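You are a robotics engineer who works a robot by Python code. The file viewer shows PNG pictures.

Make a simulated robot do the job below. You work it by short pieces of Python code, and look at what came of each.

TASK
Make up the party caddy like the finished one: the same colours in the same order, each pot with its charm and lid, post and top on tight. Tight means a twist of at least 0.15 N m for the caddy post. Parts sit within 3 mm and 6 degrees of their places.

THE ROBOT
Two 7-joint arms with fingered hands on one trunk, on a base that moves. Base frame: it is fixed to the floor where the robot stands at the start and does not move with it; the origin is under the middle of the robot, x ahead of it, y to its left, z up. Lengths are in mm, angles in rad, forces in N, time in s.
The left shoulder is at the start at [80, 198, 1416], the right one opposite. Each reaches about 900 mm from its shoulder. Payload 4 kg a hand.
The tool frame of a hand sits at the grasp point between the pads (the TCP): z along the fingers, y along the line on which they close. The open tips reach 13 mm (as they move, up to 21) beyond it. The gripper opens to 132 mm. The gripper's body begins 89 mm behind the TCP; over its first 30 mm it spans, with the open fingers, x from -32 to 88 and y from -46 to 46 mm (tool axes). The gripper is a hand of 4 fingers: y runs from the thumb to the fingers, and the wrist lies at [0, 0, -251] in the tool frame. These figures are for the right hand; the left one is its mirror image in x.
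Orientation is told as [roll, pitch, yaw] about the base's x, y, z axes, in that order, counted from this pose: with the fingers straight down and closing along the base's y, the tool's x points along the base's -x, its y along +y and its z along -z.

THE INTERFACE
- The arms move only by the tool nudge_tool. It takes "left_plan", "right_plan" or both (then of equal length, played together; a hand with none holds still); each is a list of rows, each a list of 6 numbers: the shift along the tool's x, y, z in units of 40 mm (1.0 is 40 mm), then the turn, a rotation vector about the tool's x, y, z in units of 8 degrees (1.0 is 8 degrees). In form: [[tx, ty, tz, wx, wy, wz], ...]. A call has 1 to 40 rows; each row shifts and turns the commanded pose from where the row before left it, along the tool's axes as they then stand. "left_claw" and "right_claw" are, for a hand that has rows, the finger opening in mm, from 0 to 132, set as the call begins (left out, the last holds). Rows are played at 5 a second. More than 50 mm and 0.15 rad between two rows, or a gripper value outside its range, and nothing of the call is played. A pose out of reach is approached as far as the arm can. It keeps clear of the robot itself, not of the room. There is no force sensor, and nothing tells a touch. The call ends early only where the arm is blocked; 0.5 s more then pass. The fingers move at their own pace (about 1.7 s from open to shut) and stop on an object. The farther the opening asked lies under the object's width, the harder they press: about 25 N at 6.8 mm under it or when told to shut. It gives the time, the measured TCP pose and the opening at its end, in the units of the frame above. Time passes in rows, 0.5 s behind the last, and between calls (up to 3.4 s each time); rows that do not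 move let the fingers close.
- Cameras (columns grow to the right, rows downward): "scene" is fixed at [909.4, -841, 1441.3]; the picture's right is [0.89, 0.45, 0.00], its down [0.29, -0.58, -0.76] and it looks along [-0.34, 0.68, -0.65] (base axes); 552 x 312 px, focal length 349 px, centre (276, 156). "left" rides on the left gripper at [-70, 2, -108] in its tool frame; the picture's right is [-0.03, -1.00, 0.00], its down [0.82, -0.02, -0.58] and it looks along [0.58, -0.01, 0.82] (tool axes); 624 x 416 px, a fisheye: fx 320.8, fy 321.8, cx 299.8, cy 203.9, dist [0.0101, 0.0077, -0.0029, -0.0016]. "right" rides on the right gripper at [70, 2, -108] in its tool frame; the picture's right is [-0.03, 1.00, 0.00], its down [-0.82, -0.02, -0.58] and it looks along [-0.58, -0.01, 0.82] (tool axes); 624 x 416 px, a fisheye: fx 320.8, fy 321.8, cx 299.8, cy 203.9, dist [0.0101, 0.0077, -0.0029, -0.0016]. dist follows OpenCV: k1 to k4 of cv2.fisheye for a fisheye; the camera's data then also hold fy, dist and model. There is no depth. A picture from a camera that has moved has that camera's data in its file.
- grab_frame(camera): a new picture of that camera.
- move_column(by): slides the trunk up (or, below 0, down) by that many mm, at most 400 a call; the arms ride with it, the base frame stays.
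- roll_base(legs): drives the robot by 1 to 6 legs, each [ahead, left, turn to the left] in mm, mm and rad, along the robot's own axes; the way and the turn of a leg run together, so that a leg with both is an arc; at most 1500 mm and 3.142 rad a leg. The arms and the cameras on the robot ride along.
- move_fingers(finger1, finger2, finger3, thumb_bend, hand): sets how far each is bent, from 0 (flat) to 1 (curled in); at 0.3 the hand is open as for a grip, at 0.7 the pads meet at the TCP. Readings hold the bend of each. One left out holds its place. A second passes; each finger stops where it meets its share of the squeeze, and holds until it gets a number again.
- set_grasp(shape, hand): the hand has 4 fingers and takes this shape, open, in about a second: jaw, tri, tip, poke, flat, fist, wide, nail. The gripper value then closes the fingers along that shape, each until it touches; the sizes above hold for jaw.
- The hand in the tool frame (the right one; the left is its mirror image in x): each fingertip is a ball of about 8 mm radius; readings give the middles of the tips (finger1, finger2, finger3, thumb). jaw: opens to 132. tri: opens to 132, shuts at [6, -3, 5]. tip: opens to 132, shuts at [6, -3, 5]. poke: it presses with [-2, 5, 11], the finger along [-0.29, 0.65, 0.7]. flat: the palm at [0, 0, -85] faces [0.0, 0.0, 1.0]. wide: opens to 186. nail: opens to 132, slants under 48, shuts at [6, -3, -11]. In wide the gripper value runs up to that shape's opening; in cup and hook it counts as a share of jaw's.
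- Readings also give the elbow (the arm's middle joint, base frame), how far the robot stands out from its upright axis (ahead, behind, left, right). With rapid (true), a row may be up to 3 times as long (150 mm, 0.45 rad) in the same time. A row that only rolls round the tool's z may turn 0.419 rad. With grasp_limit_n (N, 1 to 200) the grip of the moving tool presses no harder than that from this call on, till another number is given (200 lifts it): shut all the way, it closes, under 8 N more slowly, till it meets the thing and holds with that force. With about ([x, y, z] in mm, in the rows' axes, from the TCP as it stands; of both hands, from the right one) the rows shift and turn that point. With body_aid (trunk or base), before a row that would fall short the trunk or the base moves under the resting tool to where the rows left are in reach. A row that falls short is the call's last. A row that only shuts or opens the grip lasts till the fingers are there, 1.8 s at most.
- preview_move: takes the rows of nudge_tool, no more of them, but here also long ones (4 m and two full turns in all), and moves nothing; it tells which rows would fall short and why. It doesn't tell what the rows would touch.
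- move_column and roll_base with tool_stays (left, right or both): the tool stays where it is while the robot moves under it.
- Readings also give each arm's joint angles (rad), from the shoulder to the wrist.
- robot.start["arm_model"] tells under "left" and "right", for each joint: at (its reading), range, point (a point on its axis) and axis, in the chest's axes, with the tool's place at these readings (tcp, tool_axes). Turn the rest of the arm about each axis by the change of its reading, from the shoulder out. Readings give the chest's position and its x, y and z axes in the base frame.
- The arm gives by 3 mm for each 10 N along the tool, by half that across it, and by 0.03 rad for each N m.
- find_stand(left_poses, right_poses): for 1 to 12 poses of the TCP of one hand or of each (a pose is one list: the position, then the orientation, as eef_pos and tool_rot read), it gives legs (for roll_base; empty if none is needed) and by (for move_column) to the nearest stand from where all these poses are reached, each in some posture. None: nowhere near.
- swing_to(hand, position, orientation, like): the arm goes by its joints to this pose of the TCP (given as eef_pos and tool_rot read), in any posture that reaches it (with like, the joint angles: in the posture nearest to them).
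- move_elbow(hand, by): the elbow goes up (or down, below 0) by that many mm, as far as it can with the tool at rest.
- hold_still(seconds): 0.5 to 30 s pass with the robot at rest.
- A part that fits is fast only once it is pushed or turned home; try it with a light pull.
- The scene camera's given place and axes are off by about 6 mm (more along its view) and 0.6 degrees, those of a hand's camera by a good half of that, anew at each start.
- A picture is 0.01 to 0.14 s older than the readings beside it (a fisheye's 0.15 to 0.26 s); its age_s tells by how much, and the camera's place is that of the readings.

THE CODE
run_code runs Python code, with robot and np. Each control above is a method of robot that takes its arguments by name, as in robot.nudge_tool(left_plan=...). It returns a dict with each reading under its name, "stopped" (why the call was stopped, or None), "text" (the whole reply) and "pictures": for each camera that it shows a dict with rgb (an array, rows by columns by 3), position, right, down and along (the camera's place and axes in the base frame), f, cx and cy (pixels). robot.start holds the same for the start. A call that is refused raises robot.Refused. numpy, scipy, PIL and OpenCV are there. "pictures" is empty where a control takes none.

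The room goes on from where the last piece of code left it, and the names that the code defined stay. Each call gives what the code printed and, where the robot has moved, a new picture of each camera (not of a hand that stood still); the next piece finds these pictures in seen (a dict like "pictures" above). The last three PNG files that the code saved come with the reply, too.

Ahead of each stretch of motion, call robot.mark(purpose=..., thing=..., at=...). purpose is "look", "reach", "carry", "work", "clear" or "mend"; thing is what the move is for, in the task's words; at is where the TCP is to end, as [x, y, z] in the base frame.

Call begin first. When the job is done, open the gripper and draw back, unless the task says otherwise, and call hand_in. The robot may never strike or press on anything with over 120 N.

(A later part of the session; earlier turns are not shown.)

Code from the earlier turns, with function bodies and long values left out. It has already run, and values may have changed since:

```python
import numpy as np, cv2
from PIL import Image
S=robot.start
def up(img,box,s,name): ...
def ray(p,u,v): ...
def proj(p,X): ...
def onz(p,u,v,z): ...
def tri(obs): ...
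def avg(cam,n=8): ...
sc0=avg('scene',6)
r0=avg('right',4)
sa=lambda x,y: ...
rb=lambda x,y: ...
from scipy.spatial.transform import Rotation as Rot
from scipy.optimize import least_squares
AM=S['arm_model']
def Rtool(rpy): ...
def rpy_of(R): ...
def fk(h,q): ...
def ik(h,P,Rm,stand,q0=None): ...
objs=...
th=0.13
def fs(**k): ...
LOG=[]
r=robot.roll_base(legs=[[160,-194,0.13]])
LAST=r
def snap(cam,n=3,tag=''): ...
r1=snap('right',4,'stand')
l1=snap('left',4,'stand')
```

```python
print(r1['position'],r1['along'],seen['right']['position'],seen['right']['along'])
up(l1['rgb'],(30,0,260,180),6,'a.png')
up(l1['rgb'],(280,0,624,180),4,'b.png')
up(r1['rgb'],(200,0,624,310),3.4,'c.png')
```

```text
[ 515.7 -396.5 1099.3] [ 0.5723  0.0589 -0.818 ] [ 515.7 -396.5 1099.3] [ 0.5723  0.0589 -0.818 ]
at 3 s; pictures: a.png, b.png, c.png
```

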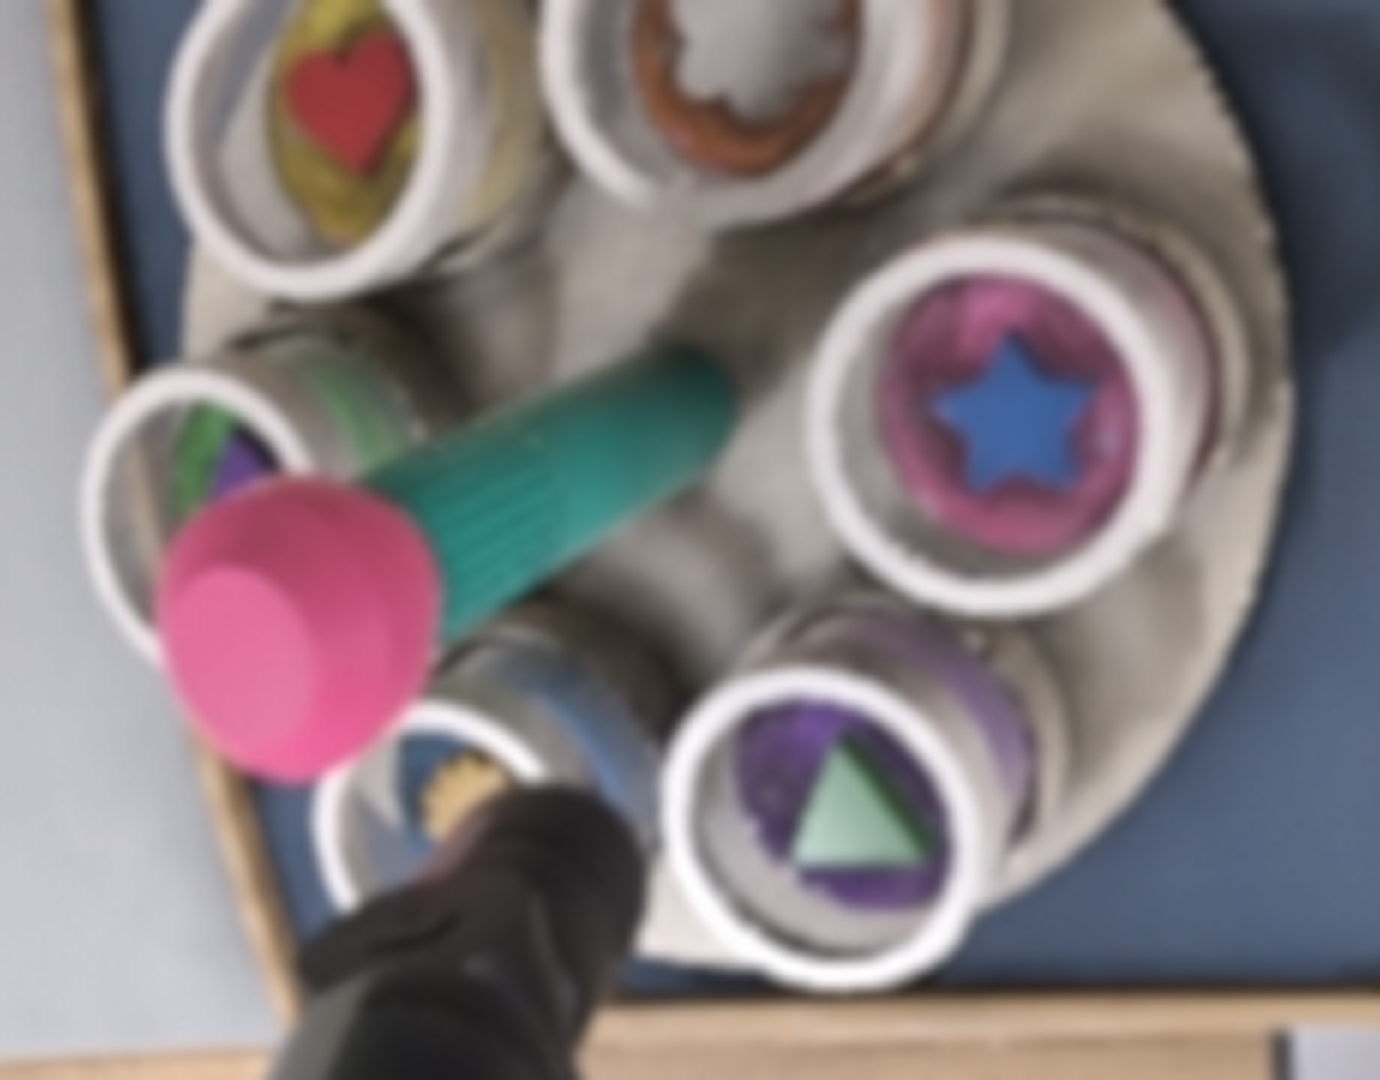

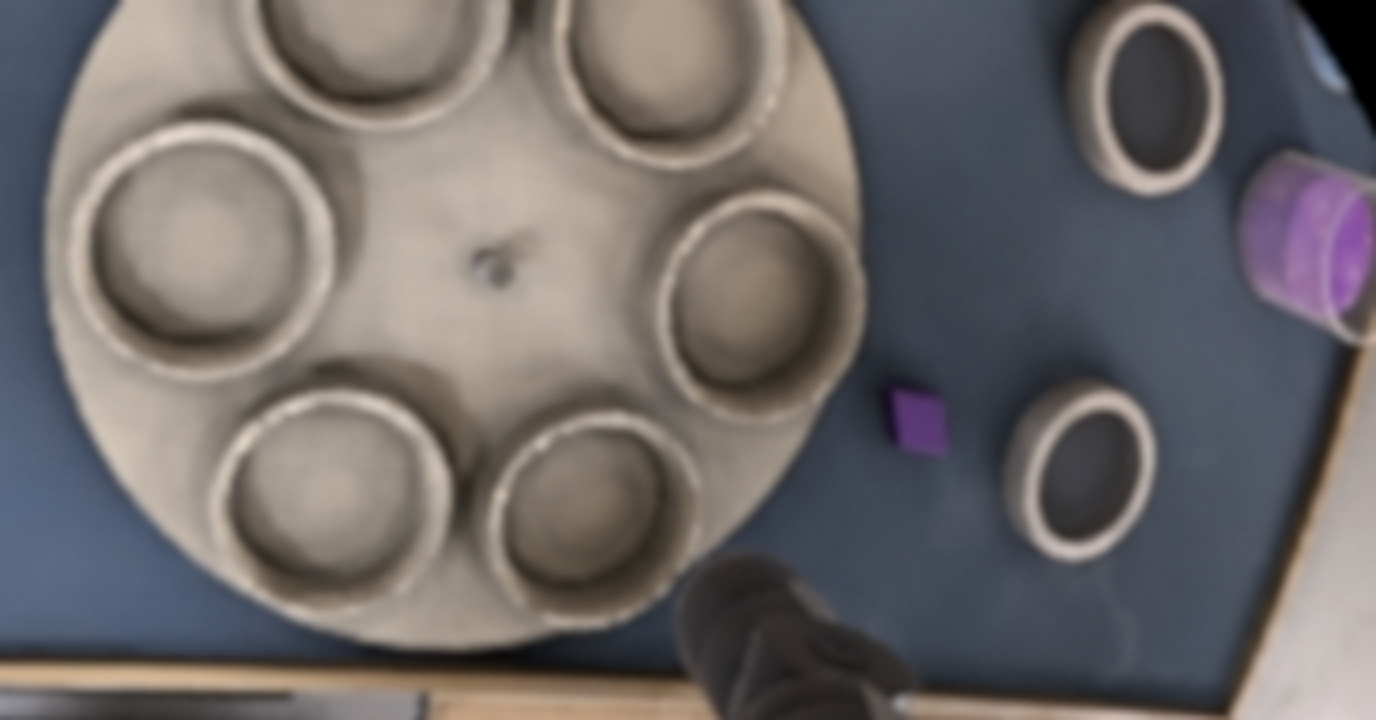

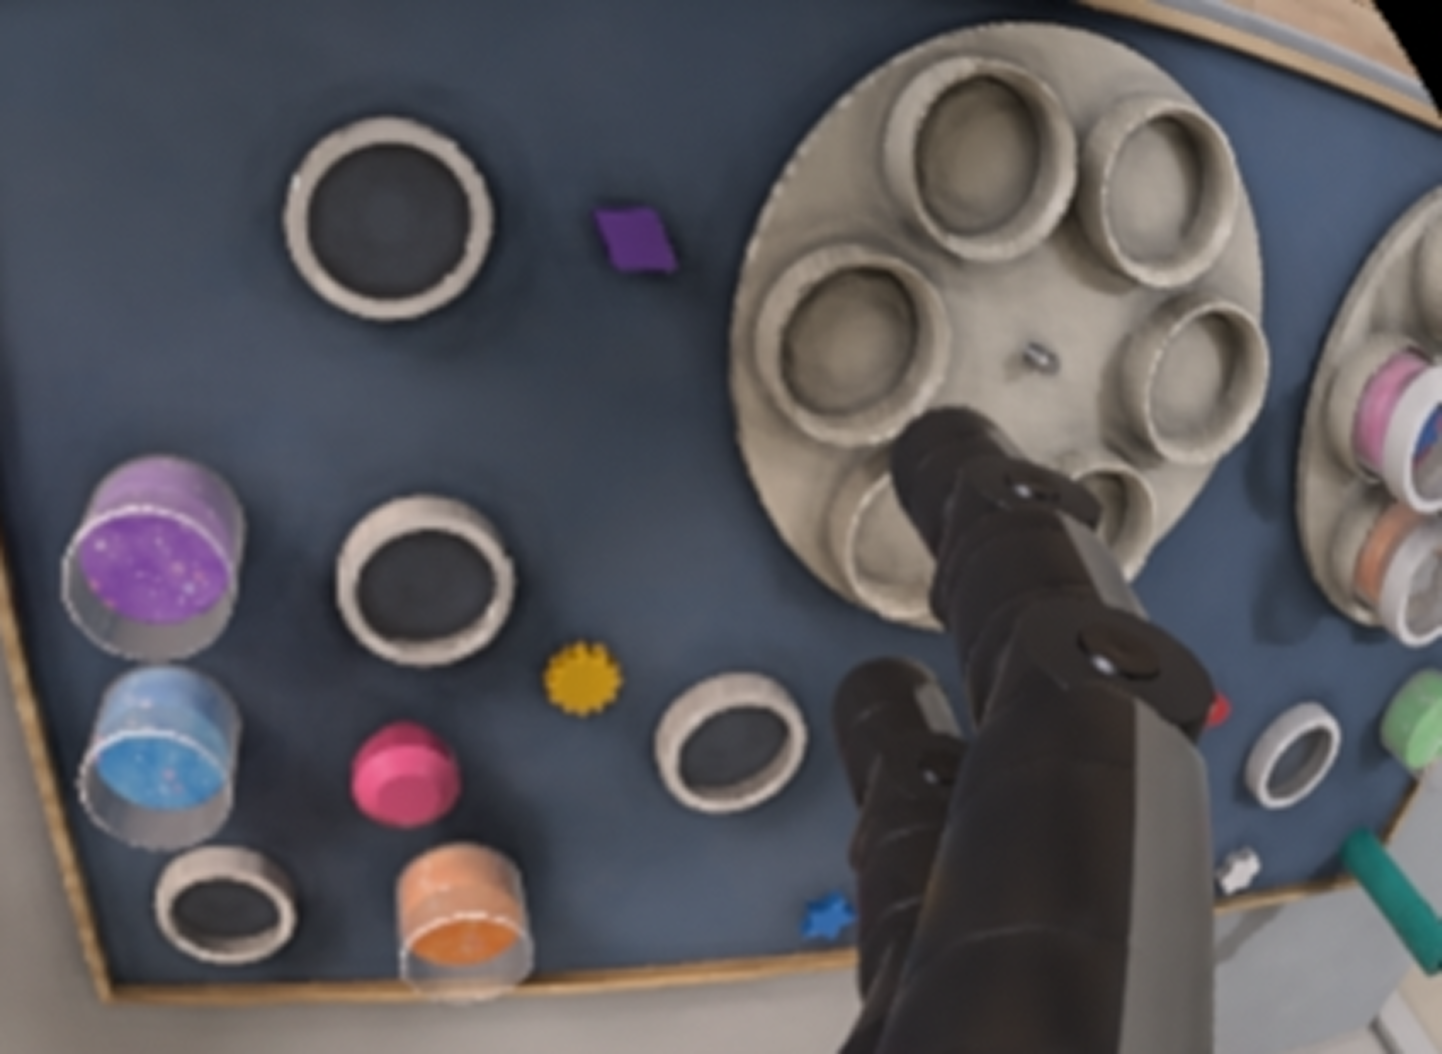

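```python
la=lambda x,y:(30+(x+.5)/6-.5,(y+.5)/6-.5)
lb=lambda x,y:(280+(x+.5)/4-.5,(y+.5)/4-.5)
rc=lambda x,y:(200+(x+.5)/3.4-.5,(y+.5)/3.4-.5)
def T(*o):
    X,e=tri(o);return np.round(X,1),e
print('lid1 top',T((l1,*lb(1088,473)),(r1,*rc(387,219)),(r0,*rb(197,371))))
print('lid2 top',T((l1,*lb(1157,97)),(r1,*rc(426,590)),(r0,*rb(294,545))))
print('pur ch',T((l1,*lb(920,422)),(r1,*rc(637,241)),(r0,*rb(355,358))))
print('stud top',T((l1,*lb(500,272)),(r1,*rc(1048,362)),(r0,*rb(697,379))))
socks={'s97':((200,250),(1203,382),(862,358)),'s157':((330,502),(1166,194),(788,254)),'s217':((597,521),(993,158),(600,275)),'s277':((763,308),(857,348),(528,410))}
for k,(a,b,c) in socks.items(): print(k,T((l1,*lb(*a)),(r1,*rc(*b)),(r0,*rb(*c))))
print('pot rims',T((r1,*rc(150,583)),(sc0,*sa(490,857))),T((r1,*rc(158,790)),(sc0,*sa(655,920))),T((r1,*rc(468,957)),(sc0,*sa(905,789))))
print('fill',T((r1,*rc(153,560)),(sc0,*sa(491,880))))
for k,a,b in [('pink',(990,425),(650,252)),('purple',(820,830),(576,208)),('top',(232,652),(686,88))]: print('ref',k,T((l1,*la(*a)),(sc0,*sa(*b))))
print('star',np.round(onz(l1,*la(1012,415),820)))
for nm,pts in {'lid1':[(283,219),(495,219),(308,219),(469,219)]}.items():
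    print([np.round(onz(r1,*rc(*q),794),1) for q in pts])
print([np.round(onz(l1,*lb(*q),808),1) for q in [(70,250),(335,250),(88,250),(315,250)]])
print([np.round(onz(r1,*rc(*q),828),1) for q in [(64,583),(236,583)]])
print([np.round(onz(l1,*lb(*q),790),1) for q in [(45,230),(860,230),(450,650)]])
st=(175,-187.6,0.1231,1275)
for k,zz in [('green',820),('pink',820),('yellow',820),('white',790),('red',790),('post',870),('stud',830),('near',830)]:
    q,err=ik('left',[*objs[k],zz],Rtool([0,0,1.5]),st,np.array(AM['left']['at'])+[0,0,0,0,0,0,1.5]);print('L',k,round(err),np.round(q,2),'yaw range',np.round(np.degrees([1.5-3-q[6],1.5+3-q[6]])))
for k,zz in [('purple',820),('blue',820),('orange',820),('blue_ch',790),('lid5',790),('lid1',790),('stud',830),('near',830)]:
    q,err=ik('right',[*objs[k],zz],Rtool([0,0,0]),st);print('R',k,round(err),np.round(q,2),'yaw range',np.round(np.degrees([-3+q[6],3+q[6]])))
```

```text
lid1 top (array([ 569.8, -377.2,  795.6]), [0.3, 0.8, 0.7])
lid2 top (array([ 683.8, -351.6,  796.8]), [0.6, 0.4, 0.3])
pur ch (array([ 565.8, -307.1,  793.8]), [0.4, 0.6, 0.9])
stud top (array([ 572.8, -166.5,  805.1]), [1.2, 1.2, 0.9])
s97 (array([563.6, -96.2, 806.1]), [1.1, 1.0, 0.4])
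s157 (array([ 508.6, -139.4,  807.4]), [0.8, 1.3, 0.8])
s217 (array([ 517.1, -209.7,  807.9]), [1.3, 1.5, 0.7])
s277 (array([ 583. , -236.6,  807.5]), [0.6, 1.0, 0.8])
pot rims (array([ 677.9, -433.2,  823.1]), [4.0, 4.0]) (array([ 755.8, -430.9,  823.8]), [3.4, 3.4]) (array([ 828.7, -313.9,  822.7]), [2.1, 2.1])
fill (array([ 678.5, -434.3,  808.3]), [4.2, 4.2])
ref pink (array([553.1,  17.5, 837.9]), [3.1, 3.1])
ref purple (array([488.6,  44. , 838.5]), [3.4, 3.4])
ref top (array([541.7,  92.4, 913.3]), [2.4, 2.4])
star [547.  19. 820.]
[array([ 572.1, -406. ,  794. ]), array([ 565.7, -347.8,  794. ]), array([ 571.5, -399.1,  794. ]), array([ 566.6, -355. ,  794. ])]
[array([560.3, -67.7, 808. ]), array([ 570.8, -126.5,  808. ]), array([560.9, -71.7, 808. ]), array([ 569.8, -122. ,  808. ])]
[array([ 674.1, -460.7,  828. ]), array([ 669.8, -410.5,  828. ])]
[array([561.1, -61.5, 790. ]), array([ 610.6, -268.4,  790. ]), array([ 466.6, -188.5,  790. ])]
L green 0 [ 0.22  0.23  0.66  0.91  2.32  2.27 -1.24] yaw range [-15. 329.]
L pink 0 [-0.33  0.24  0.62  0.96  2.3   2.3  -0.71] yaw range [-45. 298.]
L yellow 0 [-0.16  0.7   0.29  0.65  2.47  2.01 -0.71] yaw range [-45. 298.]
L white 0 [ 0.04  0.81  0.15  0.55  2.56  1.83 -0.82] yaw range [-39. 305.]
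L red 0 [-0.14  0.18  0.61  0.98  2.36  2.21 -0.84] yaw range [-38. 306.]
L post 0 [ 0.22  0.82  0.28  0.59  2.42  2.1  -1.13] yaw range [-21. 322.]
L stud 0 [-0.6  -0.2   0.86  1.3   2.11  2.56 -0.63] yaw range [-50. 294.]
L near 0 [-0.71 -0.41  0.91  1.49  2.05  2.63 -0.57] yaw range [-53. 290.]
R purple 0 [ 0.27 -0.21  0.97  1.11  2.23  2.4   0.52] yaw range [-142.  201.]
R blue 0 [0.25 0.16 0.75 0.9  2.32 2.27 0.63] yaw range [-136.  208.]
R orange 0 [0.02 0.57 0.43 0.68 2.44 2.07 0.98] yaw range [-116.  228.]
R blue_ch 0 [-0.26  1.13 -0.13  0.36  2.66  1.62  1.47] yaw range [-87. 256.]
R lid5 0 [0.18 0.66 0.32 0.6  2.53 1.91 0.9 ] yaw range [-121.  223.]
R lid1 0 [ 0.13 -0.63  0.99  1.48  2.28  2.33  0.7 ] yaw range [-132.  212.]
R stud 0 [-0.49 -0.33  0.94  1.35  2.11  2.57  1.15] yaw range [-106.  238.]
R near 0 [-0.6  -0.54  0.96  1.56  2.06  2.62  1.21] yaw range [-103.  241.]
at 3 s; pictures: none, as the robot has not moved
```

```python
D=np.radians
YAW={'left':0.124,'right':0.123}   # unwrapped yaw of each hand
def pose(h): return np.array(LAST[h+'_eef_pos'],float),np.array(LAST[h+'_tool_rot'],float)
def curyaw(h):
    y=LAST[h+'_tool_rot'][2];return y+2*np.pi*np.round((YAW[h]-y)/(2*np.pi))
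def dense(pts,rad):
    pts=[np.array(p,float) for p in pts];out=[pts[0]]
    def line(a,b):
        n=max(2,int(np.linalg.norm(b-a)/0.5));out.extend(a+(b-a)*t for t in np.linspace(0,1,n)[1:])
    for i in range(1,len(pts)-1):
        a,b,c=pts[i-1:i+2];r_=rad[i-1] if hasattr(rad,'__len__') else rad
        r1_,r2_=(r_ if hasattr(r_,'__len__') else (r_,r_))
        la_,lc=np.linalg.norm(b-a),np.linalg.norm(c-b)
        ra=min(r1_,np.linalg.norm(b-out[-1]));rc_=min(r2_,lc*(1 if i==len(pts)-2 else .5))
        p0=b+(a-b)*ra/max(la_,1e-6);p2=b+(c-b)*rc_/max(lc,1e-6)
        line(out[-1],p0)
        out.extend((1-t)**2*p0+2*t*(1-t)*b+t*t*p2 for t in np.linspace(0,1,120)[1:])
    line(out[-1],pts[-1]);return np.array(out)
def traj(h,vias,yaw=None,rad=40,vmax=42,acc=14,rot=(0,1),vend=None,vstart=None,start=None,tilt=(0,0)):
    """returns (T rows, function t->(P,R))"""
    P0,e0=pose(h) if start is None else (np.array(start[0],float),np.array(start[1],float))
    e0=e0.copy();e0[2]=curyaw(h) if start is None else e0[2]
    e1=np.array([tilt[0],tilt[1],e0[2] if yaw is None else yaw])
    X=dense([P0]+list(vias),rad);ds=np.maximum(np.linalg.norm(np.diff(X,axis=0),axis=1),1e-6);s=np.r_[0,np.cumsum(ds)];L=s[-1]
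    a,b=rot
    if a>1 or b<0 or b>1: a,b=a/L,(L+b)/L if b<=0 else b/L
    f=np.clip((s/L-a)/(b-a),0,1);E=e0+f[:,None]*(e1-e0)
    dth=np.linalg.norm(np.diff(E,axis=0),axis=1)
    v=np.minimum(vmax,0.14*ds/np.maximum(dth,1e-9));v=np.r_[v[0],np.minimum(v[1:],v[:-1]),v[-1]]
    if vend: v[s>L-vend[0]]=np.minimum(v[s>L-vend[0]],vend[1])
    if vstart: v[s<vstart[0]]=np.minimum(v[s<vstart[0]],vstart[1])
    v[0]=min(v[0],3);v[-1]=min(v[-1],2)
    for i in range(1,len(v)): v[i]=min(v[i],np.sqrt(v[i-1]**2+2*acc*ds[i-1]))
    for i in range(len(v)-2,-1,-1): v[i]=min(v[i],np.sqrt(v[i+1]**2+2*acc*ds[i]))
    t=np.r_[0,np.cumsum(2*ds/(v[1:]+v[:-1]))]
    def g(u):
        tt=u*t[-1];return np.array([np.interp(tt,t,X[:,k]) for k in range(3)]),np.array([np.interp(tt,t,E[:,k]) for k in range(3)])
    return t[-1],g
def torows(poses):
    rows=[]
    for (p,e),(p2,e2) in zip(poses[:-1],poses[1:]):
        R,R2=Rtool(e),Rtool(e2)
        rows.append([float(x) for x in np.r_[R.T@(p2-p)/40,Rot.from_matrix(R.T@R2).as_rotvec()/D(8)]])
    return rows
def status(hs=('left','right')):
    for h in hs:
        print(h,LAST[h+'_eef_pos'],LAST[h+'_tool_rot'],'w',LAST[h+'_width'],'tips',LAST[h+'_fingertips'],'q',LAST[h+'_joint angles'])
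    print('t',LAST['time_s'],'chest z',LAST['chest position'][2],'stopped',LAST['stopped'])
def go(left=None,right=None,lc=None,rc_=None,dry=False,pad=0,pre=0,quiet=False,**kw):
    global LAST
    tr={k:v for k,v in(('left',left),('right',right)) if v is not None}
    n=max(1,int(np.ceil(max(v[0] for v in tr.values()))));args={};ends={}
    for h,(T_,g) in tr.items():
        ps=[g(u) for u in np.linspace(0,1,n+1)];ends[h]=ps[-1]
        args[h+'_plan']=[[0.]*6]*pre+torows(ps)+[[0.]*6]*pad
    pv=robot.preview_move(**args)
    if dry: print(n,'rows',pv['text']);return pv
    if 'fall' in pv['text'] and 'no row' not in pv['text'].lower(): print('PREVIEW',pv['text']);raise RuntimeError('preview')
    if lc is not None: args['left_claw']=lc
    if rc_ is not None: args['right_claw']=rc_
    LAST=robot.nudge_tool(**args,**kw)
    for h in tr: YAW[h]=ends[h][1][2]
    if not quiet:
        print(n,'rows; err',{h:np.round(pose(h)[0]-ends[h][0],1).tolist() for h in tr});status(list(tr))
    return LAST
tl=traj('left',[[640,30,1035],[690,175,1050]],yaw=D(7.5),rad=80)
tr_=traj('right',[[676,-432,1020]],yaw=D(-52.5))
pv=go(tl,tr_,dry=True);print({k:v for k,v in pv.items() if k not in('pictures','text')})
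```

```text
10 rows every row is in reach
left fingertips at the last pose, as now bent (base frame): [[697.0, 252.0, 1044.0], [661.0, 248.0, 1044.0], [680.0, 101.0, 1045.0], [716.0, 106.0, 1045.0]]
right fingertips at the last pose, as now bent (base frame): [[723.0, -372.0, 1016.0], [744.0, -400.0, 1016.0], [627.0, -490.0, 1016.0], [605.0, -462.0, 1016.0]]
{'stopped': None, 'every row is in reach': '', 'left fingertips at the last pose, as now bent (base frame)': [[697.0, 252.0, 1044.0], [661.0, 248.0, 1044.0], [680.0, 101.0, 1045.0], [716.0, 106.0, 1045.0]], 'right fingertips at the last pose, as now bent (base frame)': [[723.0, -372.0, 1016.0], [744.0, -400.0, 1016.0], [627.0, -490.0, 1016.0], [605.0, -462.0, 1016.0]]}
at 3 s; pictures: scene
```

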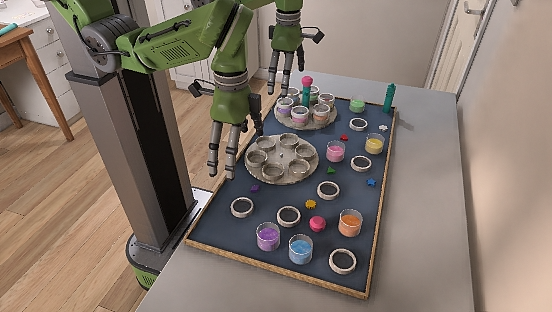

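```python
import inspect
_go=go
def go(left=None,right=None,lc=None,rc_=None,dry=False,pad=0,pre=0,quiet=False,**kw):
    global LAST
    tr={k:v for k,v in(('left',left),('right',right)) if v is not None}
    n=max(1,int(np.ceil(max(v[0] for v in tr.values()))));args={};ends={}
    for h,(T_,g) in tr.items():
        ps=[g(u) for u in np.linspace(0,1,n+1)];ends[h]=ps[-1]
        args[h+'_plan']=[[0.]*6]*pre+torows(ps)+[[0.]*6]*pad
    pv=robot.preview_move(**args)
    if dry: print(n,'rows',pv['text'][:600]);return pv
    if 'every row is in reach' not in pv['text']: print('PREVIEW',pv['text']);raise RuntimeError('preview')
    if lc is not None: args['left_claw']=lc
    if rc_ is not None: args['right_claw']=rc_
    LAST=robot.nudge_tool(**args,**kw)
    for h in tr: YAW[h]=ends[h][1][2]
    if not quiet:
        print(n,'rows; err',{h:np.round(pose(h)[0]-ends[h][0],1).tolist() for h in tr});status(list(tr))
    return LAST
robot.mark(purpose='reach',thing='purple pot and green pot',at=[676,-432,1020])
go(traj('left',[[640,30,1035],[690,175,1050]],yaw=D(7.5),rad=80),traj('right',[[676,-432,1020]],yaw=D(-35)),lc=60,rc_=60)
r2=snap('right',3,'hi');l2=snap('left',3,'hi')
```

```text
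10 rows; err {'left': [-0.4, 0.3, 0.8], 'right': [-1.0, 0.2, 0.9]}
left [689.6, 175.3, 1050.8] [-0.001, 0.003, 0.134] w 59.5 tips [[-18.5, 38.5, 5.1], [17.9, 38.1, 5.2], [18.4, -38.5, 4.0], [-17.9, -38.0, 5.4]] q [0.206, 0.112, 1.101, 0.737, 2.129, 2.539, -2.782]
right [675.0, -431.8, 1020.9] [-0.001, 0.001, -0.609] w 59.8 tips [[17.3, 37.4, 3.9], [-17.8, 38.4, 5.7], [-18.4, -37.7, 4.9], [18.0, -37.2, 4.2]] q [0.272, -0.216, 1.047, 1.213, 1.909, 2.793, 0.798]
t 6.3 chest z 1416.3 stopped None
at 6 s; pictures: scene, right, left
```

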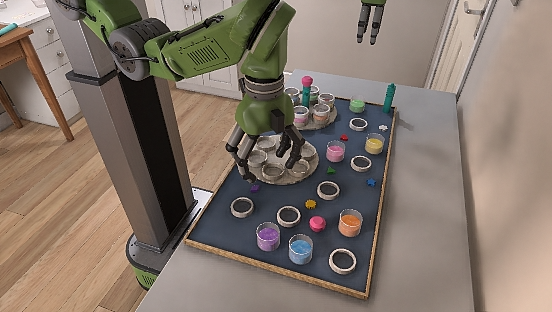

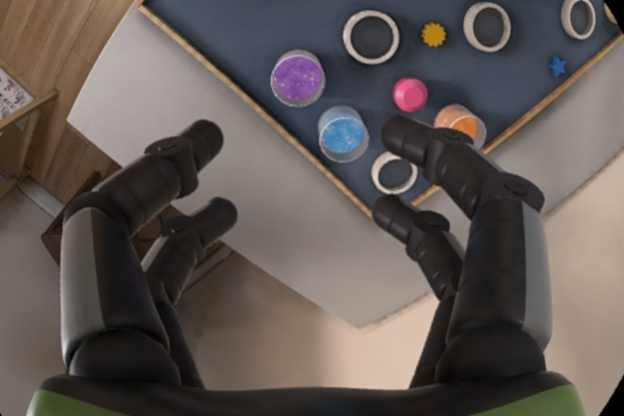

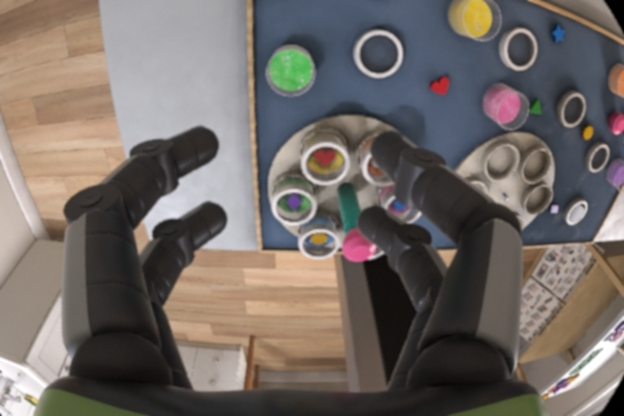

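```python
robot.mark(purpose='reach',thing='purple pot and green pot',at=[675,-432,883])
LAST=robot.move_column(by=-138);status()
r3=snap('right',3,'hover');l3=snap('left',3,'hover');s3=snap('scene',3,'hover')
```

```text
left [690.1, 175.6, 912.1] [-0.001, 0.001, 0.134] w 59.5 tips [[-18.5, 38.5, 5.1], [17.9, 38.1, 5.2], [18.4, -38.5, 4.0], [-17.9, -38.0, 5.4]] q [0.206, 0.117, 1.073, 0.759, 2.124, 2.546, -2.789]
right [674.4, -432.1, 883.4] [-0.001, 0.001, -0.609] w 59.8 tips [[17.3, 37.4, 3.9], [-17.8, 38.4, 5.7], [-18.4, -37.7, 4.9], [18.0, -37.2, 4.2]] q [0.271, -0.206, 1.023, 1.229, 1.908, 2.796, 0.798]
t 8.4 chest z 1279.8 stopped None
at 8 s; pictures: scene, right, left
```

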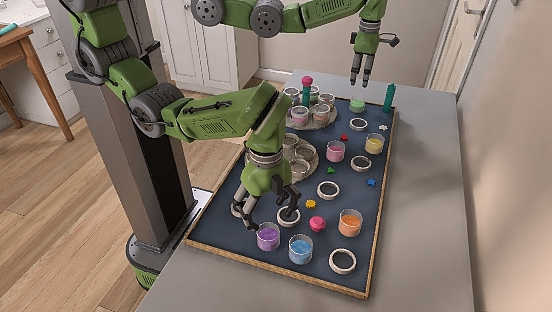

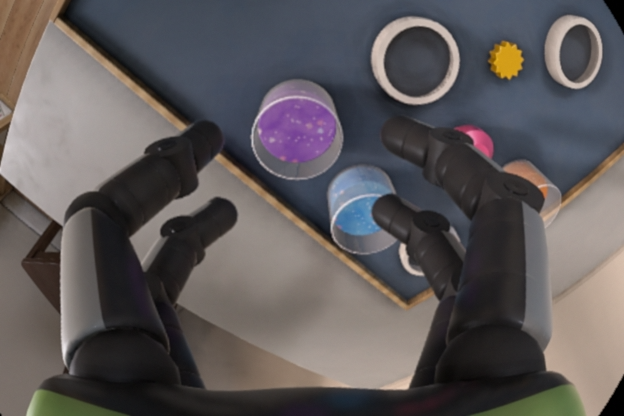

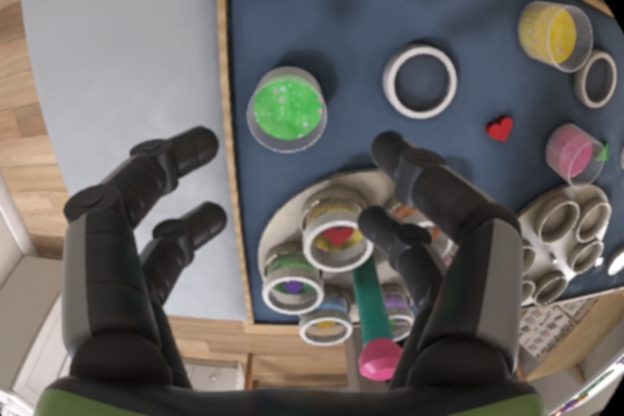

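```python
from scipy.ndimage import map_coordinates, gaussian_filter, gaussian_filter1d
from scipy.sparse import lil_matrix
PAR={'zt':784.,'lidRo':28.5,'lidRi':22.5,'lidRi2':24.,'lidH':12.,'plR':107.,'plH':6.,'sR':71.,'sphi':97.5,'sr':27.5,'sz':807.,'potR':24.5,'potH':41.,'fillR':23.,'fillH':24.,'potRb':24.5,
 'cad.x':573.,'cad.y':-166.5,'ref.x':537.,'ref.y':88.,'rphi':100.,'rz':835.,'bias.left':0.,'bias.right':0.,'bias.scene':0.}
POS={'lid1':(569.8,-377.2),'lid2':(683.8,-351.6),'purple':(673,-435)}
for k,(p,uv,z) in {'lid3':(r1,rc(733,750),796),'lid5':(r1,rc(226,912),796),'lid4':(l2,(519,48),796),'lid6':(l2,(378,54),796),'blue':(r1,rc(158,790),825),'orange':(r1,rc(468,957),825),'green':(l2,(291,71),825),'pink':(l2,(510,109),825),'yellow':(l2,(480,19),825)}.items():
    POS[k]=onz(p,*uv,z)[:2]
for k,v in POS.items(): PAR[k+'.x'],PAR[k+'.y']=float(v[0]),float(v[1])
for c in('left','right','scene'):
    for i in range(6): PAR[f'{c}.{i}']=0.
def cal(p,P=None,own=True):
    P=PAR if P is None else P;c=p['cam']
    d=np.array([P[f'{c}.{i}'] for i in range(6)])
    if own and c!='scene': d=d+np.array([P.get(f"p{p['id']}.{i}",0.) for i in range(6)])
    B=np.array([p['right'],p['down'],p['along']]).T
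    U,_,Vt=np.linalg.svd(B);B=U@Vt
    B2=B@Rot.from_rotvec(d[3:]/1000).as_matrix()
    q=dict(p);q['position']=p['position']+B@d[:3];q['right'],q['down'],q['along']=B2.T;return q
def fmask(p):
    m=np.zeros(p['rgb'].shape[:2],np.uint8)
    if p['cam']=='scene': return m
    h=p['cam'];r=p['r'];R=Rtool(r[h+'_tool_rot']);t=np.array(r[h+'_eef_pos']);q=cal(p)
    for tip in r[h+'_fingertips']:
        tip=np.array(tip);sg=np.sign(tip[1]);w=abs(tip[1])
        kn=np.array([tip[0],sg*np.interp(w,[8,38,74],[45,62,80]),-32]);b=np.array([tip[0],sg*46,-85])
        for a,c,ra,rb_ in((tip,kn,9.5,13),(kn,b,13,15)):
            for u in np.linspace(0,1,12):
                X=t+R@(a+(c-a)*u);uv=proj(q,X)[0];rr=(ra+(rb_-ra)*u)/np.linalg.norm(X-q['position'])*330+2
                cv2.circle(m,(int(uv[0]),int(uv[1])),int(rr),1,-1)
    m[375:]=1;m[:3]=1;m[:,:3]=1;m[:,-3:]=1
    return m
def curves(o,P):
    """list of (cx,cy,z,r,side,kind)"""
    zt=P['zt']
    if o.startswith('lid'):
        x,y=P[o+'.x'],P[o+'.y']
        return [(x,y,zt+P['lidH'],P['lidRo'],'far','in'),(x,y,zt,P['lidRo'],'near','in'),(x,y,zt+P['lidH'],P['lidRi'],'near','out')]
    if o in('cad','ref'):
        x,y=P[o+'.x'],P[o+'.y']
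        return [(x,y,zt+P['plH'],P['plR'],'far','in'),(x,y,zt,P['plR'],'near','in')]
    if o.startswith('sock'):
        a=D(P['sphi']+60*int(o[4]));return [(P['cad.x']+P['sR']*np.cos(a),P['cad.y']+P['sR']*np.sin(a),P['sz'],P['sr'],'all','ridge')]
    if o.startswith('rlid'):
        a=D(P['rphi']+60*int(o[4]));x,y=P['ref.x']+P['sR']*np.cos(a),P['ref.y']+P['sR']*np.sin(a)
        return [(x,y,P['rz'],P['lidRo'],'far','in'),(x,y,P['rz'],P['lidRi'],'near','out')]
    x,y=P[o+'.x'],P[o+'.y']
    return [(x,y,zt+P['potH'],P['potR'],'all','ridge'),(x,y,zt+P['fillH'],P['fillR'],'far','sat')]
def cpts(c,a): return np.c_[c[0]+c[3]*np.cos(a),c[1]+c[3]*np.sin(a),np.full(len(a),c[2])]
def chans(p):
    if '_g' not in p:
        f=p['rgb'].astype(float);p['_g']=f.mean(2);p['_s']=f.max(2)-f.min(2);p['_m']=fmask(p)
    return p['_g'],p['_s'],p['_m']
def detect(p,q,c,win):
    g,sat,m=chans(p);cam=q['position'];dist=np.linalg.norm(cam-c[:3])
    n=int(np.clip(2*np.pi*c[3]/dist*320/3,16,90));a=np.linspace(0,2*np.pi,n,endpoint=False)
    X=cpts(c,a);nr=np.c_[np.cos(a),np.sin(a)];v=cam[:2]-X[:,:2];face=(nr*v).sum(1)/np.linalg.norm(cam-X,axis=1)
    ok={'far':face<-0.02,'near':face>0.02,'all':np.ones(n,bool)}[c[4]]
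    uv=proj(q,X);tg=proj(q,cpts(c,a+.01))-uv;tg/=np.linalg.norm(tg,axis=1)[:,None];N=np.c_[tg[:,1],-tg[:,0]]
    N*=np.sign(((uv-proj(q,c[:3]))*N).sum(1))[:,None]
    H,W=g.shape;ok&=(uv[:,0]>4)&(uv[:,0]<W-5)&(uv[:,1]>4)&(uv[:,1]<H-5)&((X-cam)@q['along']>0.45*np.linalg.norm(X-cam,axis=1))
    out=[];s=np.arange(-win-3,win+3.01,.25);im=sat if c[5]=='sat' else g
    for i in np.where(ok)[0]:
        if m[int(uv[i,1]),int(uv[i,0])]: continue
        pr=np.mean([map_coordinates(im,[uv[i,1]+s*N[i,1]+k*tg[i,1],uv[i,0]+s*N[i,0]+k*tg[i,0]],order=1,mode='nearest') for k in(-1,0,1)],0)
        if c[5]=='ridge': e=-gaussian_filter1d(pr,4,order=2)*16;thr=2.0
        else: e=gaussian_filter1d(pr,2.5,order=1)*4*(1 if c[5]=='out' else -1);thr=7
        j0=12;seg=e[j0:-j0];j=np.argmax(seg)
        if j in(0,len(seg)-1) or seg[j]<thr: continue
        j+=j0;dd=0.5*(e[j-1]-e[j+1])/(e[j-1]-2*e[j]+e[j+1]);off=s[j]+dd*.25
        out.append((a[i],*(uv[i]+off*N[i]),*N[i]))
    return np.array(out)
def collect(views,win,P=None):
    P=PAR if P is None else P;OB=[]
    for p,os_ in views:
        q=cal(p,P)
        for o in os_:
            for ci,c in enumerate(curves(o,P)):
                d=detect(p,q,c,win)
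                if len(d)>=4: OB.append((p,o,ci,d))
    return OB
def resid(OB,P):
    out=[];qs={}
    for p,o,ci,d in OB:
        if p['id'] not in qs: qs[p['id']]=cal(p,P)
        c=curves(o,P)[ci];uv=proj(qs[p['id']],cpts(c,d[:,0]));e=((uv-d[:,1:3])*d[:,3:5]).sum(1)
        e=e+P['bias.'+p['cam']]*{'in':1,'out':-1}.get(c[5],0)
        out.append(e)
    return out
PRI={}
def fit(OB,free,pri=None,fs=0.4,extra=None):
    x0=np.array([PAR.setdefault(k,0.) for k in free]);pri=PRI if pri is None else pri
    pk=[(i,*pri[k]) for i,k in enumerate(free) if k in pri]
    def f(x):
        P=dict(PAR);P.update(zip(free,x));e=np.concatenate(resid(OB,P))/fs
        e=np.sign(e)*np.sqrt(np.log1p(e*e))*0.5
        return np.r_[e,[(x[i]-m)/s for i,m,s in pk],extra(P) if extra else []]
    r=least_squares(f,x0,diff_step=None,max_nfev=15,x_scale=1.0)
    PAR.update(zip(free,map(float,r.x)));C=np.linalg.pinv(r.jac.T@r.jac)
    e=np.concatenate(resid(OB,PAR));print('n',len(e),'med abs px',round(float(np.median(abs(e))),3))
    return dict(zip(free,np.sqrt(np.diag(C))))
def overlay(p,os_,name,box=None,s=3,OB=None,extra=()):
    x0,y0,x1,y1=box or (0,0,*p['rgb'].shape[1::-1]);im=cv2.resize(p['rgb'][y0:y1,x0:x1],None,fx=s,fy=s,interpolation=cv2.INTER_CUBIC);q=cal(p)
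    tf=lambda uv:((uv-[x0,y0]+.5)*s-.5).round().astype(int)
    for c in [c for o in os_ for c in curves(o,PAR)]+list(extra):
        for u in tf(proj(q,cpts(c,np.linspace(0,6.283,40 if c[3]<50 else 120)))): cv2.circle(im,tuple(map(int,u)),1,(255,0,0),-1)
    for pp,o,ci,d in OB or []:
        if pp is p:
            for u in tf(d[:,1:3]): cv2.circle(im,tuple(map(int,u)),1,(0,255,0),-1)
    Image.fromarray(im).save(name)
s0_,r0_,l0_=LOG[:3]
for i,p in enumerate(LOG): print(i,p['id'],p['cam'],p['tag'],end='; ')
SK=[f'sock{i}' for i in range(6)];RL=[f'rlid{i}' for i in range(6)];LD=[f'lid{i}' for i in range(1,7)];PT=['purple','blue','orange','pink','yellow','green']
overlay(l3,SK+RL+LD+PT+['cad','ref'],'a.png',(220,0,624,360),3)
overlay(r3,LD+PT,'b.png',(220,0,624,300),3)
overlay(l1,SK+RL+LD+PT+['cad','ref'],'c.png',(0,0,624,200),2.4)
```

```text
0 0 scene start; 1 1 right start; 2 2 left start; 3 3 scene stand; 4 4 right stand; 5 5 left stand; 6 6 right hi; 7 7 left hi; 8 8 right hover; 9 9 left hover; 10 10 scene hover;
at 8 s; pictures: a.png, b.png, c.png
```

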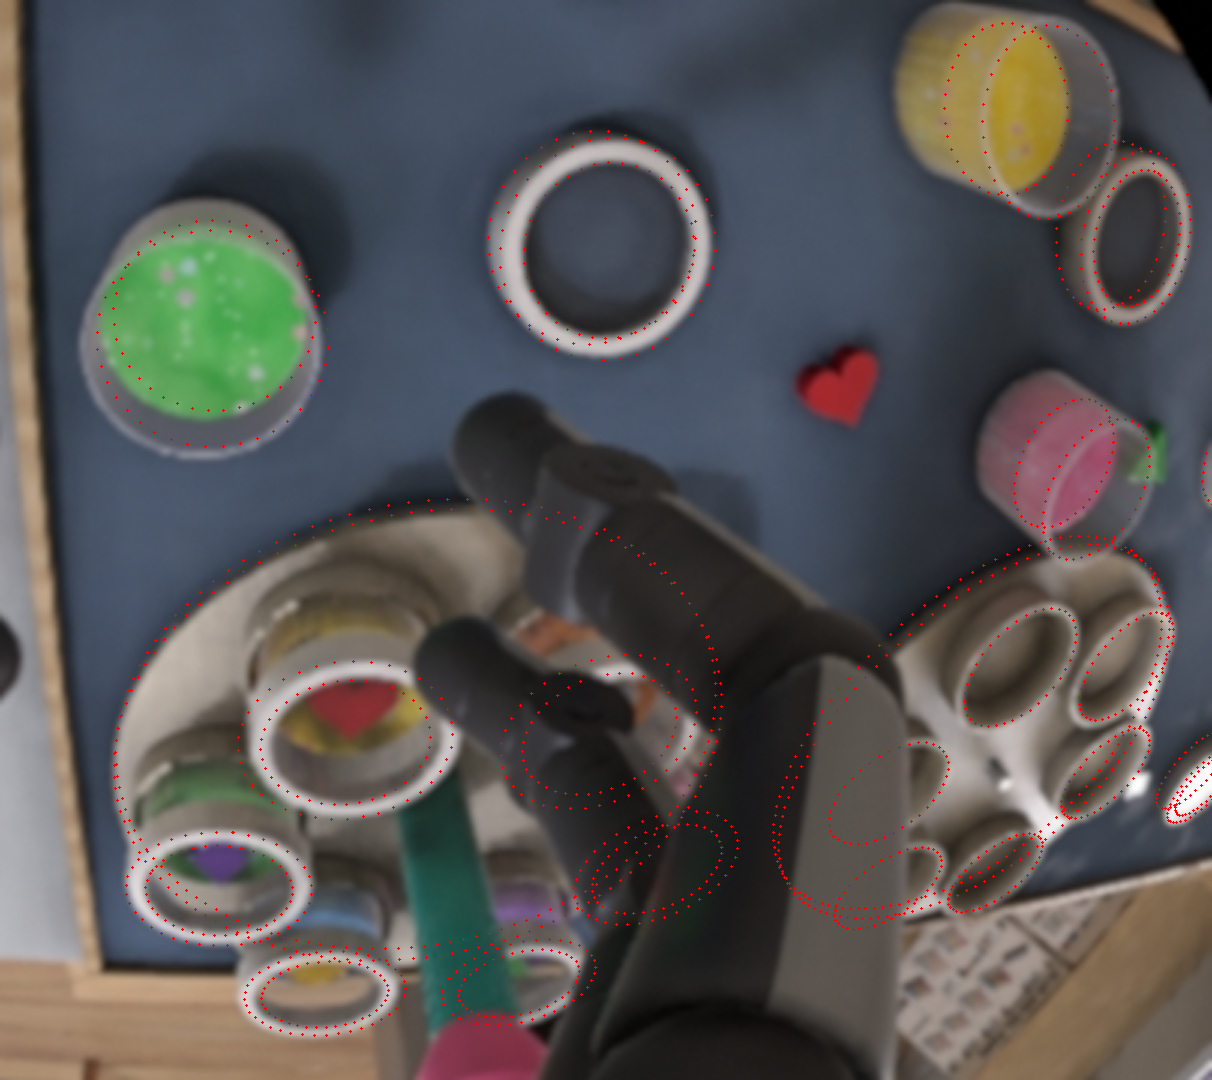

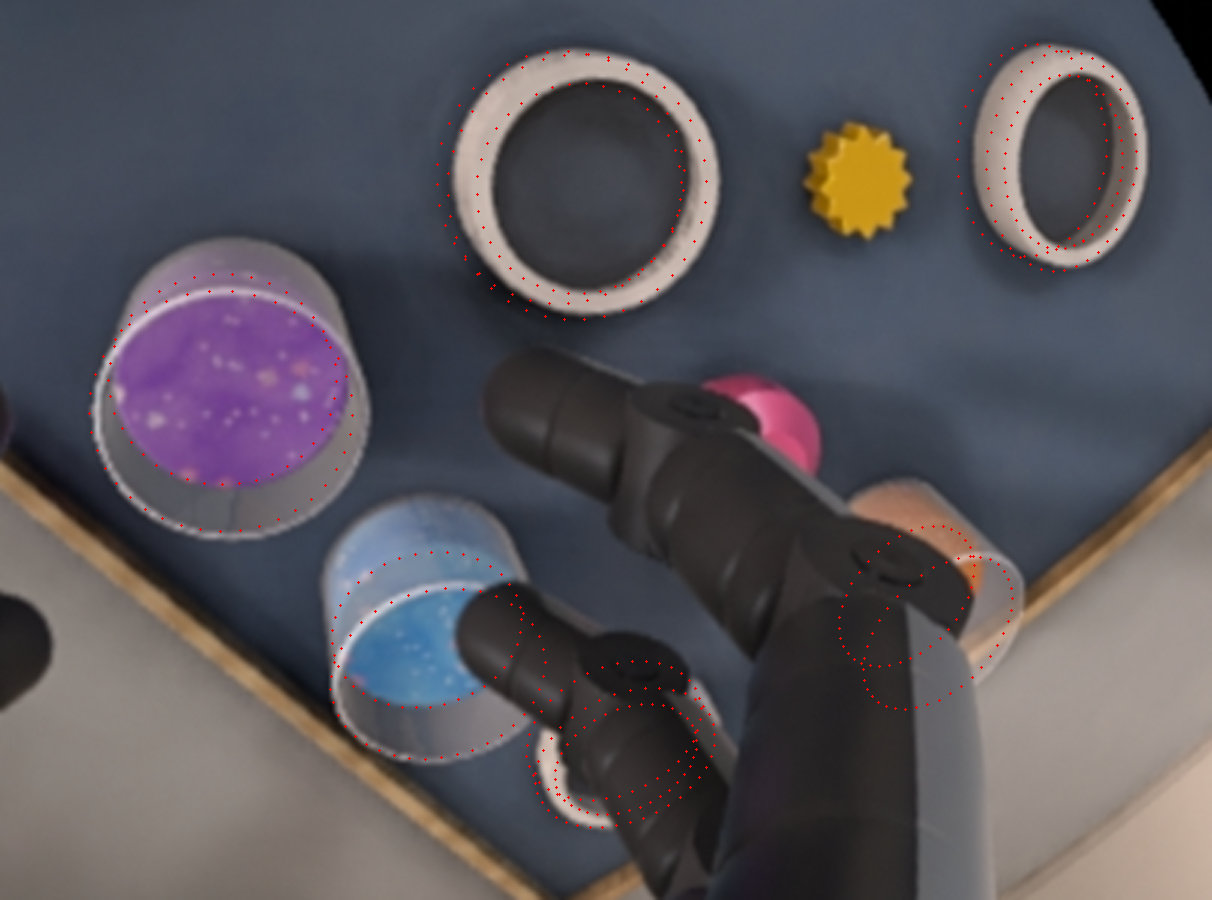

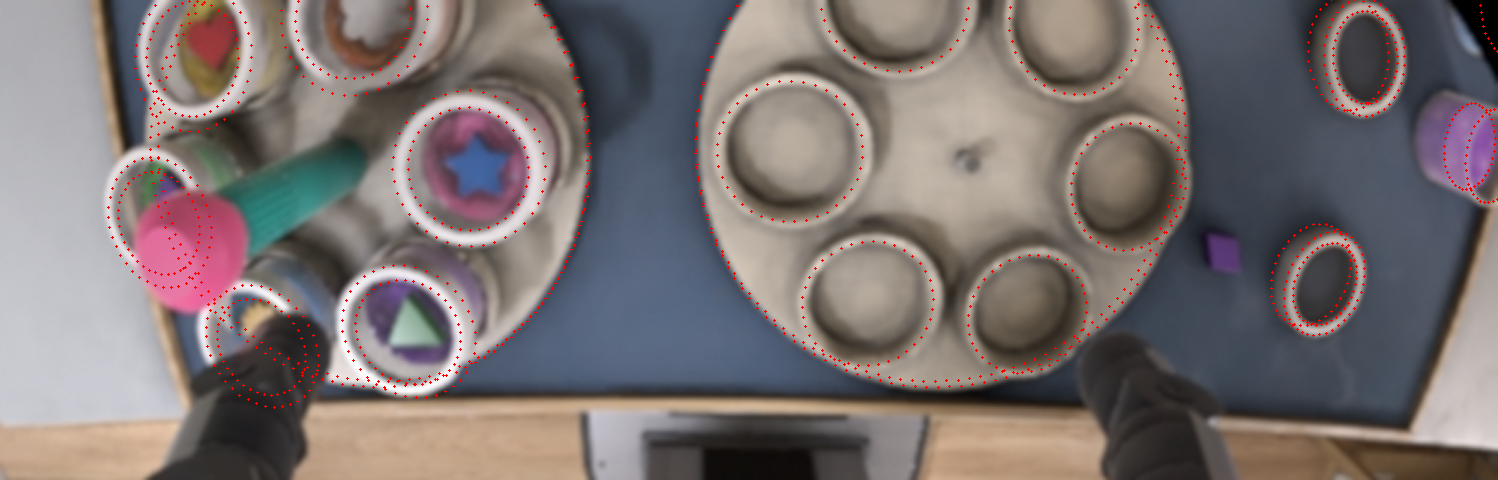

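```python
VIEWS=[(r0_,['cad']+SK+['lid1','lid2','lid3','purple','pink','rlid1']),(r1,['cad']+SK+['lid1','lid2','lid3','lid5','lid6','purple','blue','orange']),
(l1,['cad','ref']+SK+['rlid2','rlid3','rlid4','rlid5','lid1','lid2']),(r2,['lid2','lid3','lid4','lid5','purple','blue','orange']),
(l2,['lid6','lid4','lid3','lid2','green','pink','yellow','rlid0','rlid1','rlid5','ref','sock5','sock4','sock3']),(r3,['lid2','lid3','purple','blue']),(l3,['lid6','lid4','green','yellow','pink','rlid0','rlid1','rlid5','sock5','sock4']),
(s0_,['cad']+SK+LD+PT+['rlid2','rlid3','rlid4'])]
for c in('left','right'):
    for i in range(6): PRI[f'{c}.{i}']=(0,2.5 if i<3 else 4)
for i in range(6): PRI[f'scene.{i}']=(0,7 if i<3 else 10)
def pfree(views):
    out=[]
    for p,_ in views:
        if p['cam']!='scene':
            for i in range(6): k=f"p{p['id']}.{i}";PRI[k]=(0,0.3 if i<3 else 1.0);out.append(k)
    return out
for k in list(PAR):
    if k not in PRI and not k.startswith('p') or k.startswith(('pot','pl','pu','pi')): PRI[k]=(PAR[k],10)
for c in('left','right','scene'): PRI['bias.'+c]=(0,.3)
base=[k for k in PAR if k not in('lidRi2','potRb') and not (k[0]=='p' and k[1].isdigit())]
PAR['zt']=786;PAR['lidH']=11;PAR['potH']=40;PAR['fillH']=22
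import time;t0=time.time()
OB=collect(VIEWS[:-1],4);fit(OB,[k for k in base if 'scene' not in k],fs=1.0)
OB=collect(VIEWS[-1:],5);fit(OB,[f'scene.{i}' for i in range(6)],fs=1.5)
print(time.time()-t0)
print({k:round(PAR[k],1) for k in base})
```

```text
n 3898 med abs px 0.303
n 553 med abs px 0.304
15.071447610855103
{'zt': 787.0, 'lidRo': 27.5, 'lidRi': 22.3, 'lidH': 10.7, 'plR': 104.5, 'plH': 10.2, 'sR': 70.6, 'sphi': 98.1, 'sr': 28.4, 'sz': 808.1, 'potR': 24.6, 'potH': 38.3, 'fillR': 23.2, 'fillH': 20.7, 'cad.x': 574.6, 'cad.y': -166.0, 'ref.x': 539.9, 'ref.y': 88.6, 'rphi': 98.0, 'rz': 838.8, 'bias.left': 0.2, 'bias.right': 0.1, 'bias.scene': 0.0, 'lid1.x': 572.0, 'lid1.y': -376.3, 'lid2.x': 685.9, 'lid2.y': -350.5, 'purple.x': 676.3, 'purple.y': -434.5, 'lid3.x': 740.1, 'lid3.y': -227.3, 'lid5.x': 840.4, 'lid5.y': -408.3, 'lid4.x': 785.5, 'lid4.y': -87.7, 'lid6.x': 723.6, 'lid6.y': 92.9, 'blue.x': 753.3, 'blue.y': -432.2, 'orange.x': 826.0, 'orange.y': -315.6, 'green.x': 688.9, 'green.y': 186.4, 'pink.x': 708.4, 'pink.y': -87.6, 'yellow.x': 798.5, 'yellow.y': -3.6, 'left.0': -0.7, 'left.1': 0.4, 'left.2': -2.2, 'left.3': 1.0, 'left.4': 0.8, 'left.5': -4.9, 'right.0': -0.0, 'right.1': 0.8, 'right.2': 3.6, 'right.3': -1.4, 'right.4': 3.8, 'right.5': -2.0, 'scene.0': -2.7, 'scene.1': 0.7, 'scene.2': -4.9, 'scene.3': 1.7, 'scene.4': -3.3, 'scene.5': 2.1}
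at 8 s; pictures: none, as the robot has not moved
```

```python
OB=collect(VIEWS,2.0);sg=fit(OB,base+pfree(VIEWS),fs=0.4)
print({k:(round(PAR[k],1),round(float(sg[k]),1)) for k in base})
print({p['id']:[round(PAR[f"p{p['id']}.{i}"],1) for i in range(6)] for p,_ in VIEWS[:-1]})
def tipov(p,name,box=(150,100,450,260),s=4):
    h=p['cam'];r=p['r'];R=Rtool(r[h+'_tool_rot']);t=np.array(r[h+'_eef_pos']);q=cal(p,own=False)
    x0,y0,x1,y1=box;im=cv2.resize(p['rgb'][y0:y1,x0:x1],None,fx=s,fy=s,interpolation=cv2.INTER_CUBIC)
    im=(255*(im/255.)**.6).astype(np.uint8)
    for tip in r[h+'_fingertips']:
        X=t+R@np.array(tip);d=X-q['position'];L=np.linalg.norm(d);d/=L;a=np.cross(d,[0,0,1.]);a/=np.linalg.norm(a);b=np.cross(d,a)
        for an in np.linspace(0,6.283,40):
            u=(proj(q,X+8*(np.cos(an)*a+np.sin(an)*b))[0]-[x0,y0]+.5)*s-.5;cv2.circle(im,(int(round(u[0])),int(round(u[1]))),1,(255,0,0),-1)
    if name: Image.fromarray(im).save(name)
    return im
Image.fromarray(np.vstack([tipov(r3,None),tipov(l3,None)])).save('a.png')
overlay(r1,SK+LD+PT+['cad'],'b.png',(210,0,624,300),3.4,OB)
```

```text
n 4477 med abs px 0.155
{'zt': (787.5, 1.7), 'lidRo': (27.4, 0.1), 'lidRi': (22.4, 0.1), 'lidH': (11.2, 0.3), 'plR': (104.3, 0.2), 'plH': (9.2, 0.4), 'sR': (70.3, 0.1), 'sphi': (98.0, 0.1), 'sr': (28.3, 0.1), 'sz': (808.6, 1.7), 'potR': (24.6, 0.0), 'potH': (39.4, 0.3), 'fillR': (23.2, 0.1), 'fillH': (21.9, 0.3), 'cad.x': (576.5, 0.7), 'cad.y': (-166.3, 0.7), 'ref.x': (541.7, 0.9), 'ref.y': (87.4, 0.9), 'rphi': (97.9, 0.1), 'rz': (838.0, 1.7), 'bias.left': (0.2, 0.1), 'bias.right': (0.3, 0.1), 'bias.scene': (0.1, 0.1), 'lid1.x': (573.5, 0.6), 'lid1.y': (-376.3, 0.6), 'lid2.x': (687.3, 0.7), 'lid2.y': (-350.9, 0.6), 'purple.x': (677.3, 0.6), 'purple.y': (-434.8, 0.6), 'lid3.x':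 (741.8, 0.7), 'lid3.y': (-227.9, 0.7), 'lid5.x': (841.9, 0.8), 'lid5.y': (-409.1, 0.7), 'lid4.x': (786.9, 0.9), 'lid4.y': (-89.1, 0.8), 'lid6.x': (725.2, 0.9), 'lid6.y': (91.6, 0.9), 'blue.x': (754.1, 0.7), 'blue.y': (-432.7, 0.7), 'orange.x': (826.7, 0.8), 'orange.y': (-316.7, 0.8), 'green.x': (690.8, 1.0), 'green.y': (185.0, 1.0), 'pink.x': (709.9, 0.8), 'pink.y': (-87.9, 0.8), 'yellow.x': (799.6, 0.9), 'yellow.y': (-4.1, 0.9), 'left.0': (-1.3, 0.9), 'left.1': (-0.3, 1.3), 'left.2': (-1.2, 1.5), 'left.3': (4.8, 1.1), 'left.4': (6.4, 1.0), 'left.5': (-1.7, 1.2), 'right.0': (0.8, 0.7), 'right.1': (1.6, 1.1), 'right.2': (3.4, 1.4), 'right.3': (-3.6, 1.0), 'right.4': (1.3, 1.1), 'right.5': (-0.7, 1.2), 'scene.0': (-2.9, 2.0), 'scene.1': (-1.3, 2.2), 'scene.2': (-4.8, 1.9), 'scene.3': (-0.4, 1.9), 'scene.4': (-1.9, 2.1), 'scene.5': (2.9, 1.7)}
{1: [0.2, -0.2, -0.3, 0.3, 0.3, -0.3], 4: [-0.0, -0.1, 0.6, -0.4, -1.4, -0.3], 5: [-0.2, -0.3, 0.3, 0.6, -0.4, -0.5], 6: [0.1, -0.1, 0.1, -0.1, 0.4, -0.9], 7: [-0.7, 0.1, -0.1, -0.7, -0.8, 0.0], 8: [-0.3, 0.4, -0.3, -0.0, 0.7, 1.4], 9: [0.8, 0.2, -0.2, 0.4, 1.6, 0.4]}
at 8 s; pictures: a.png, b.png
```

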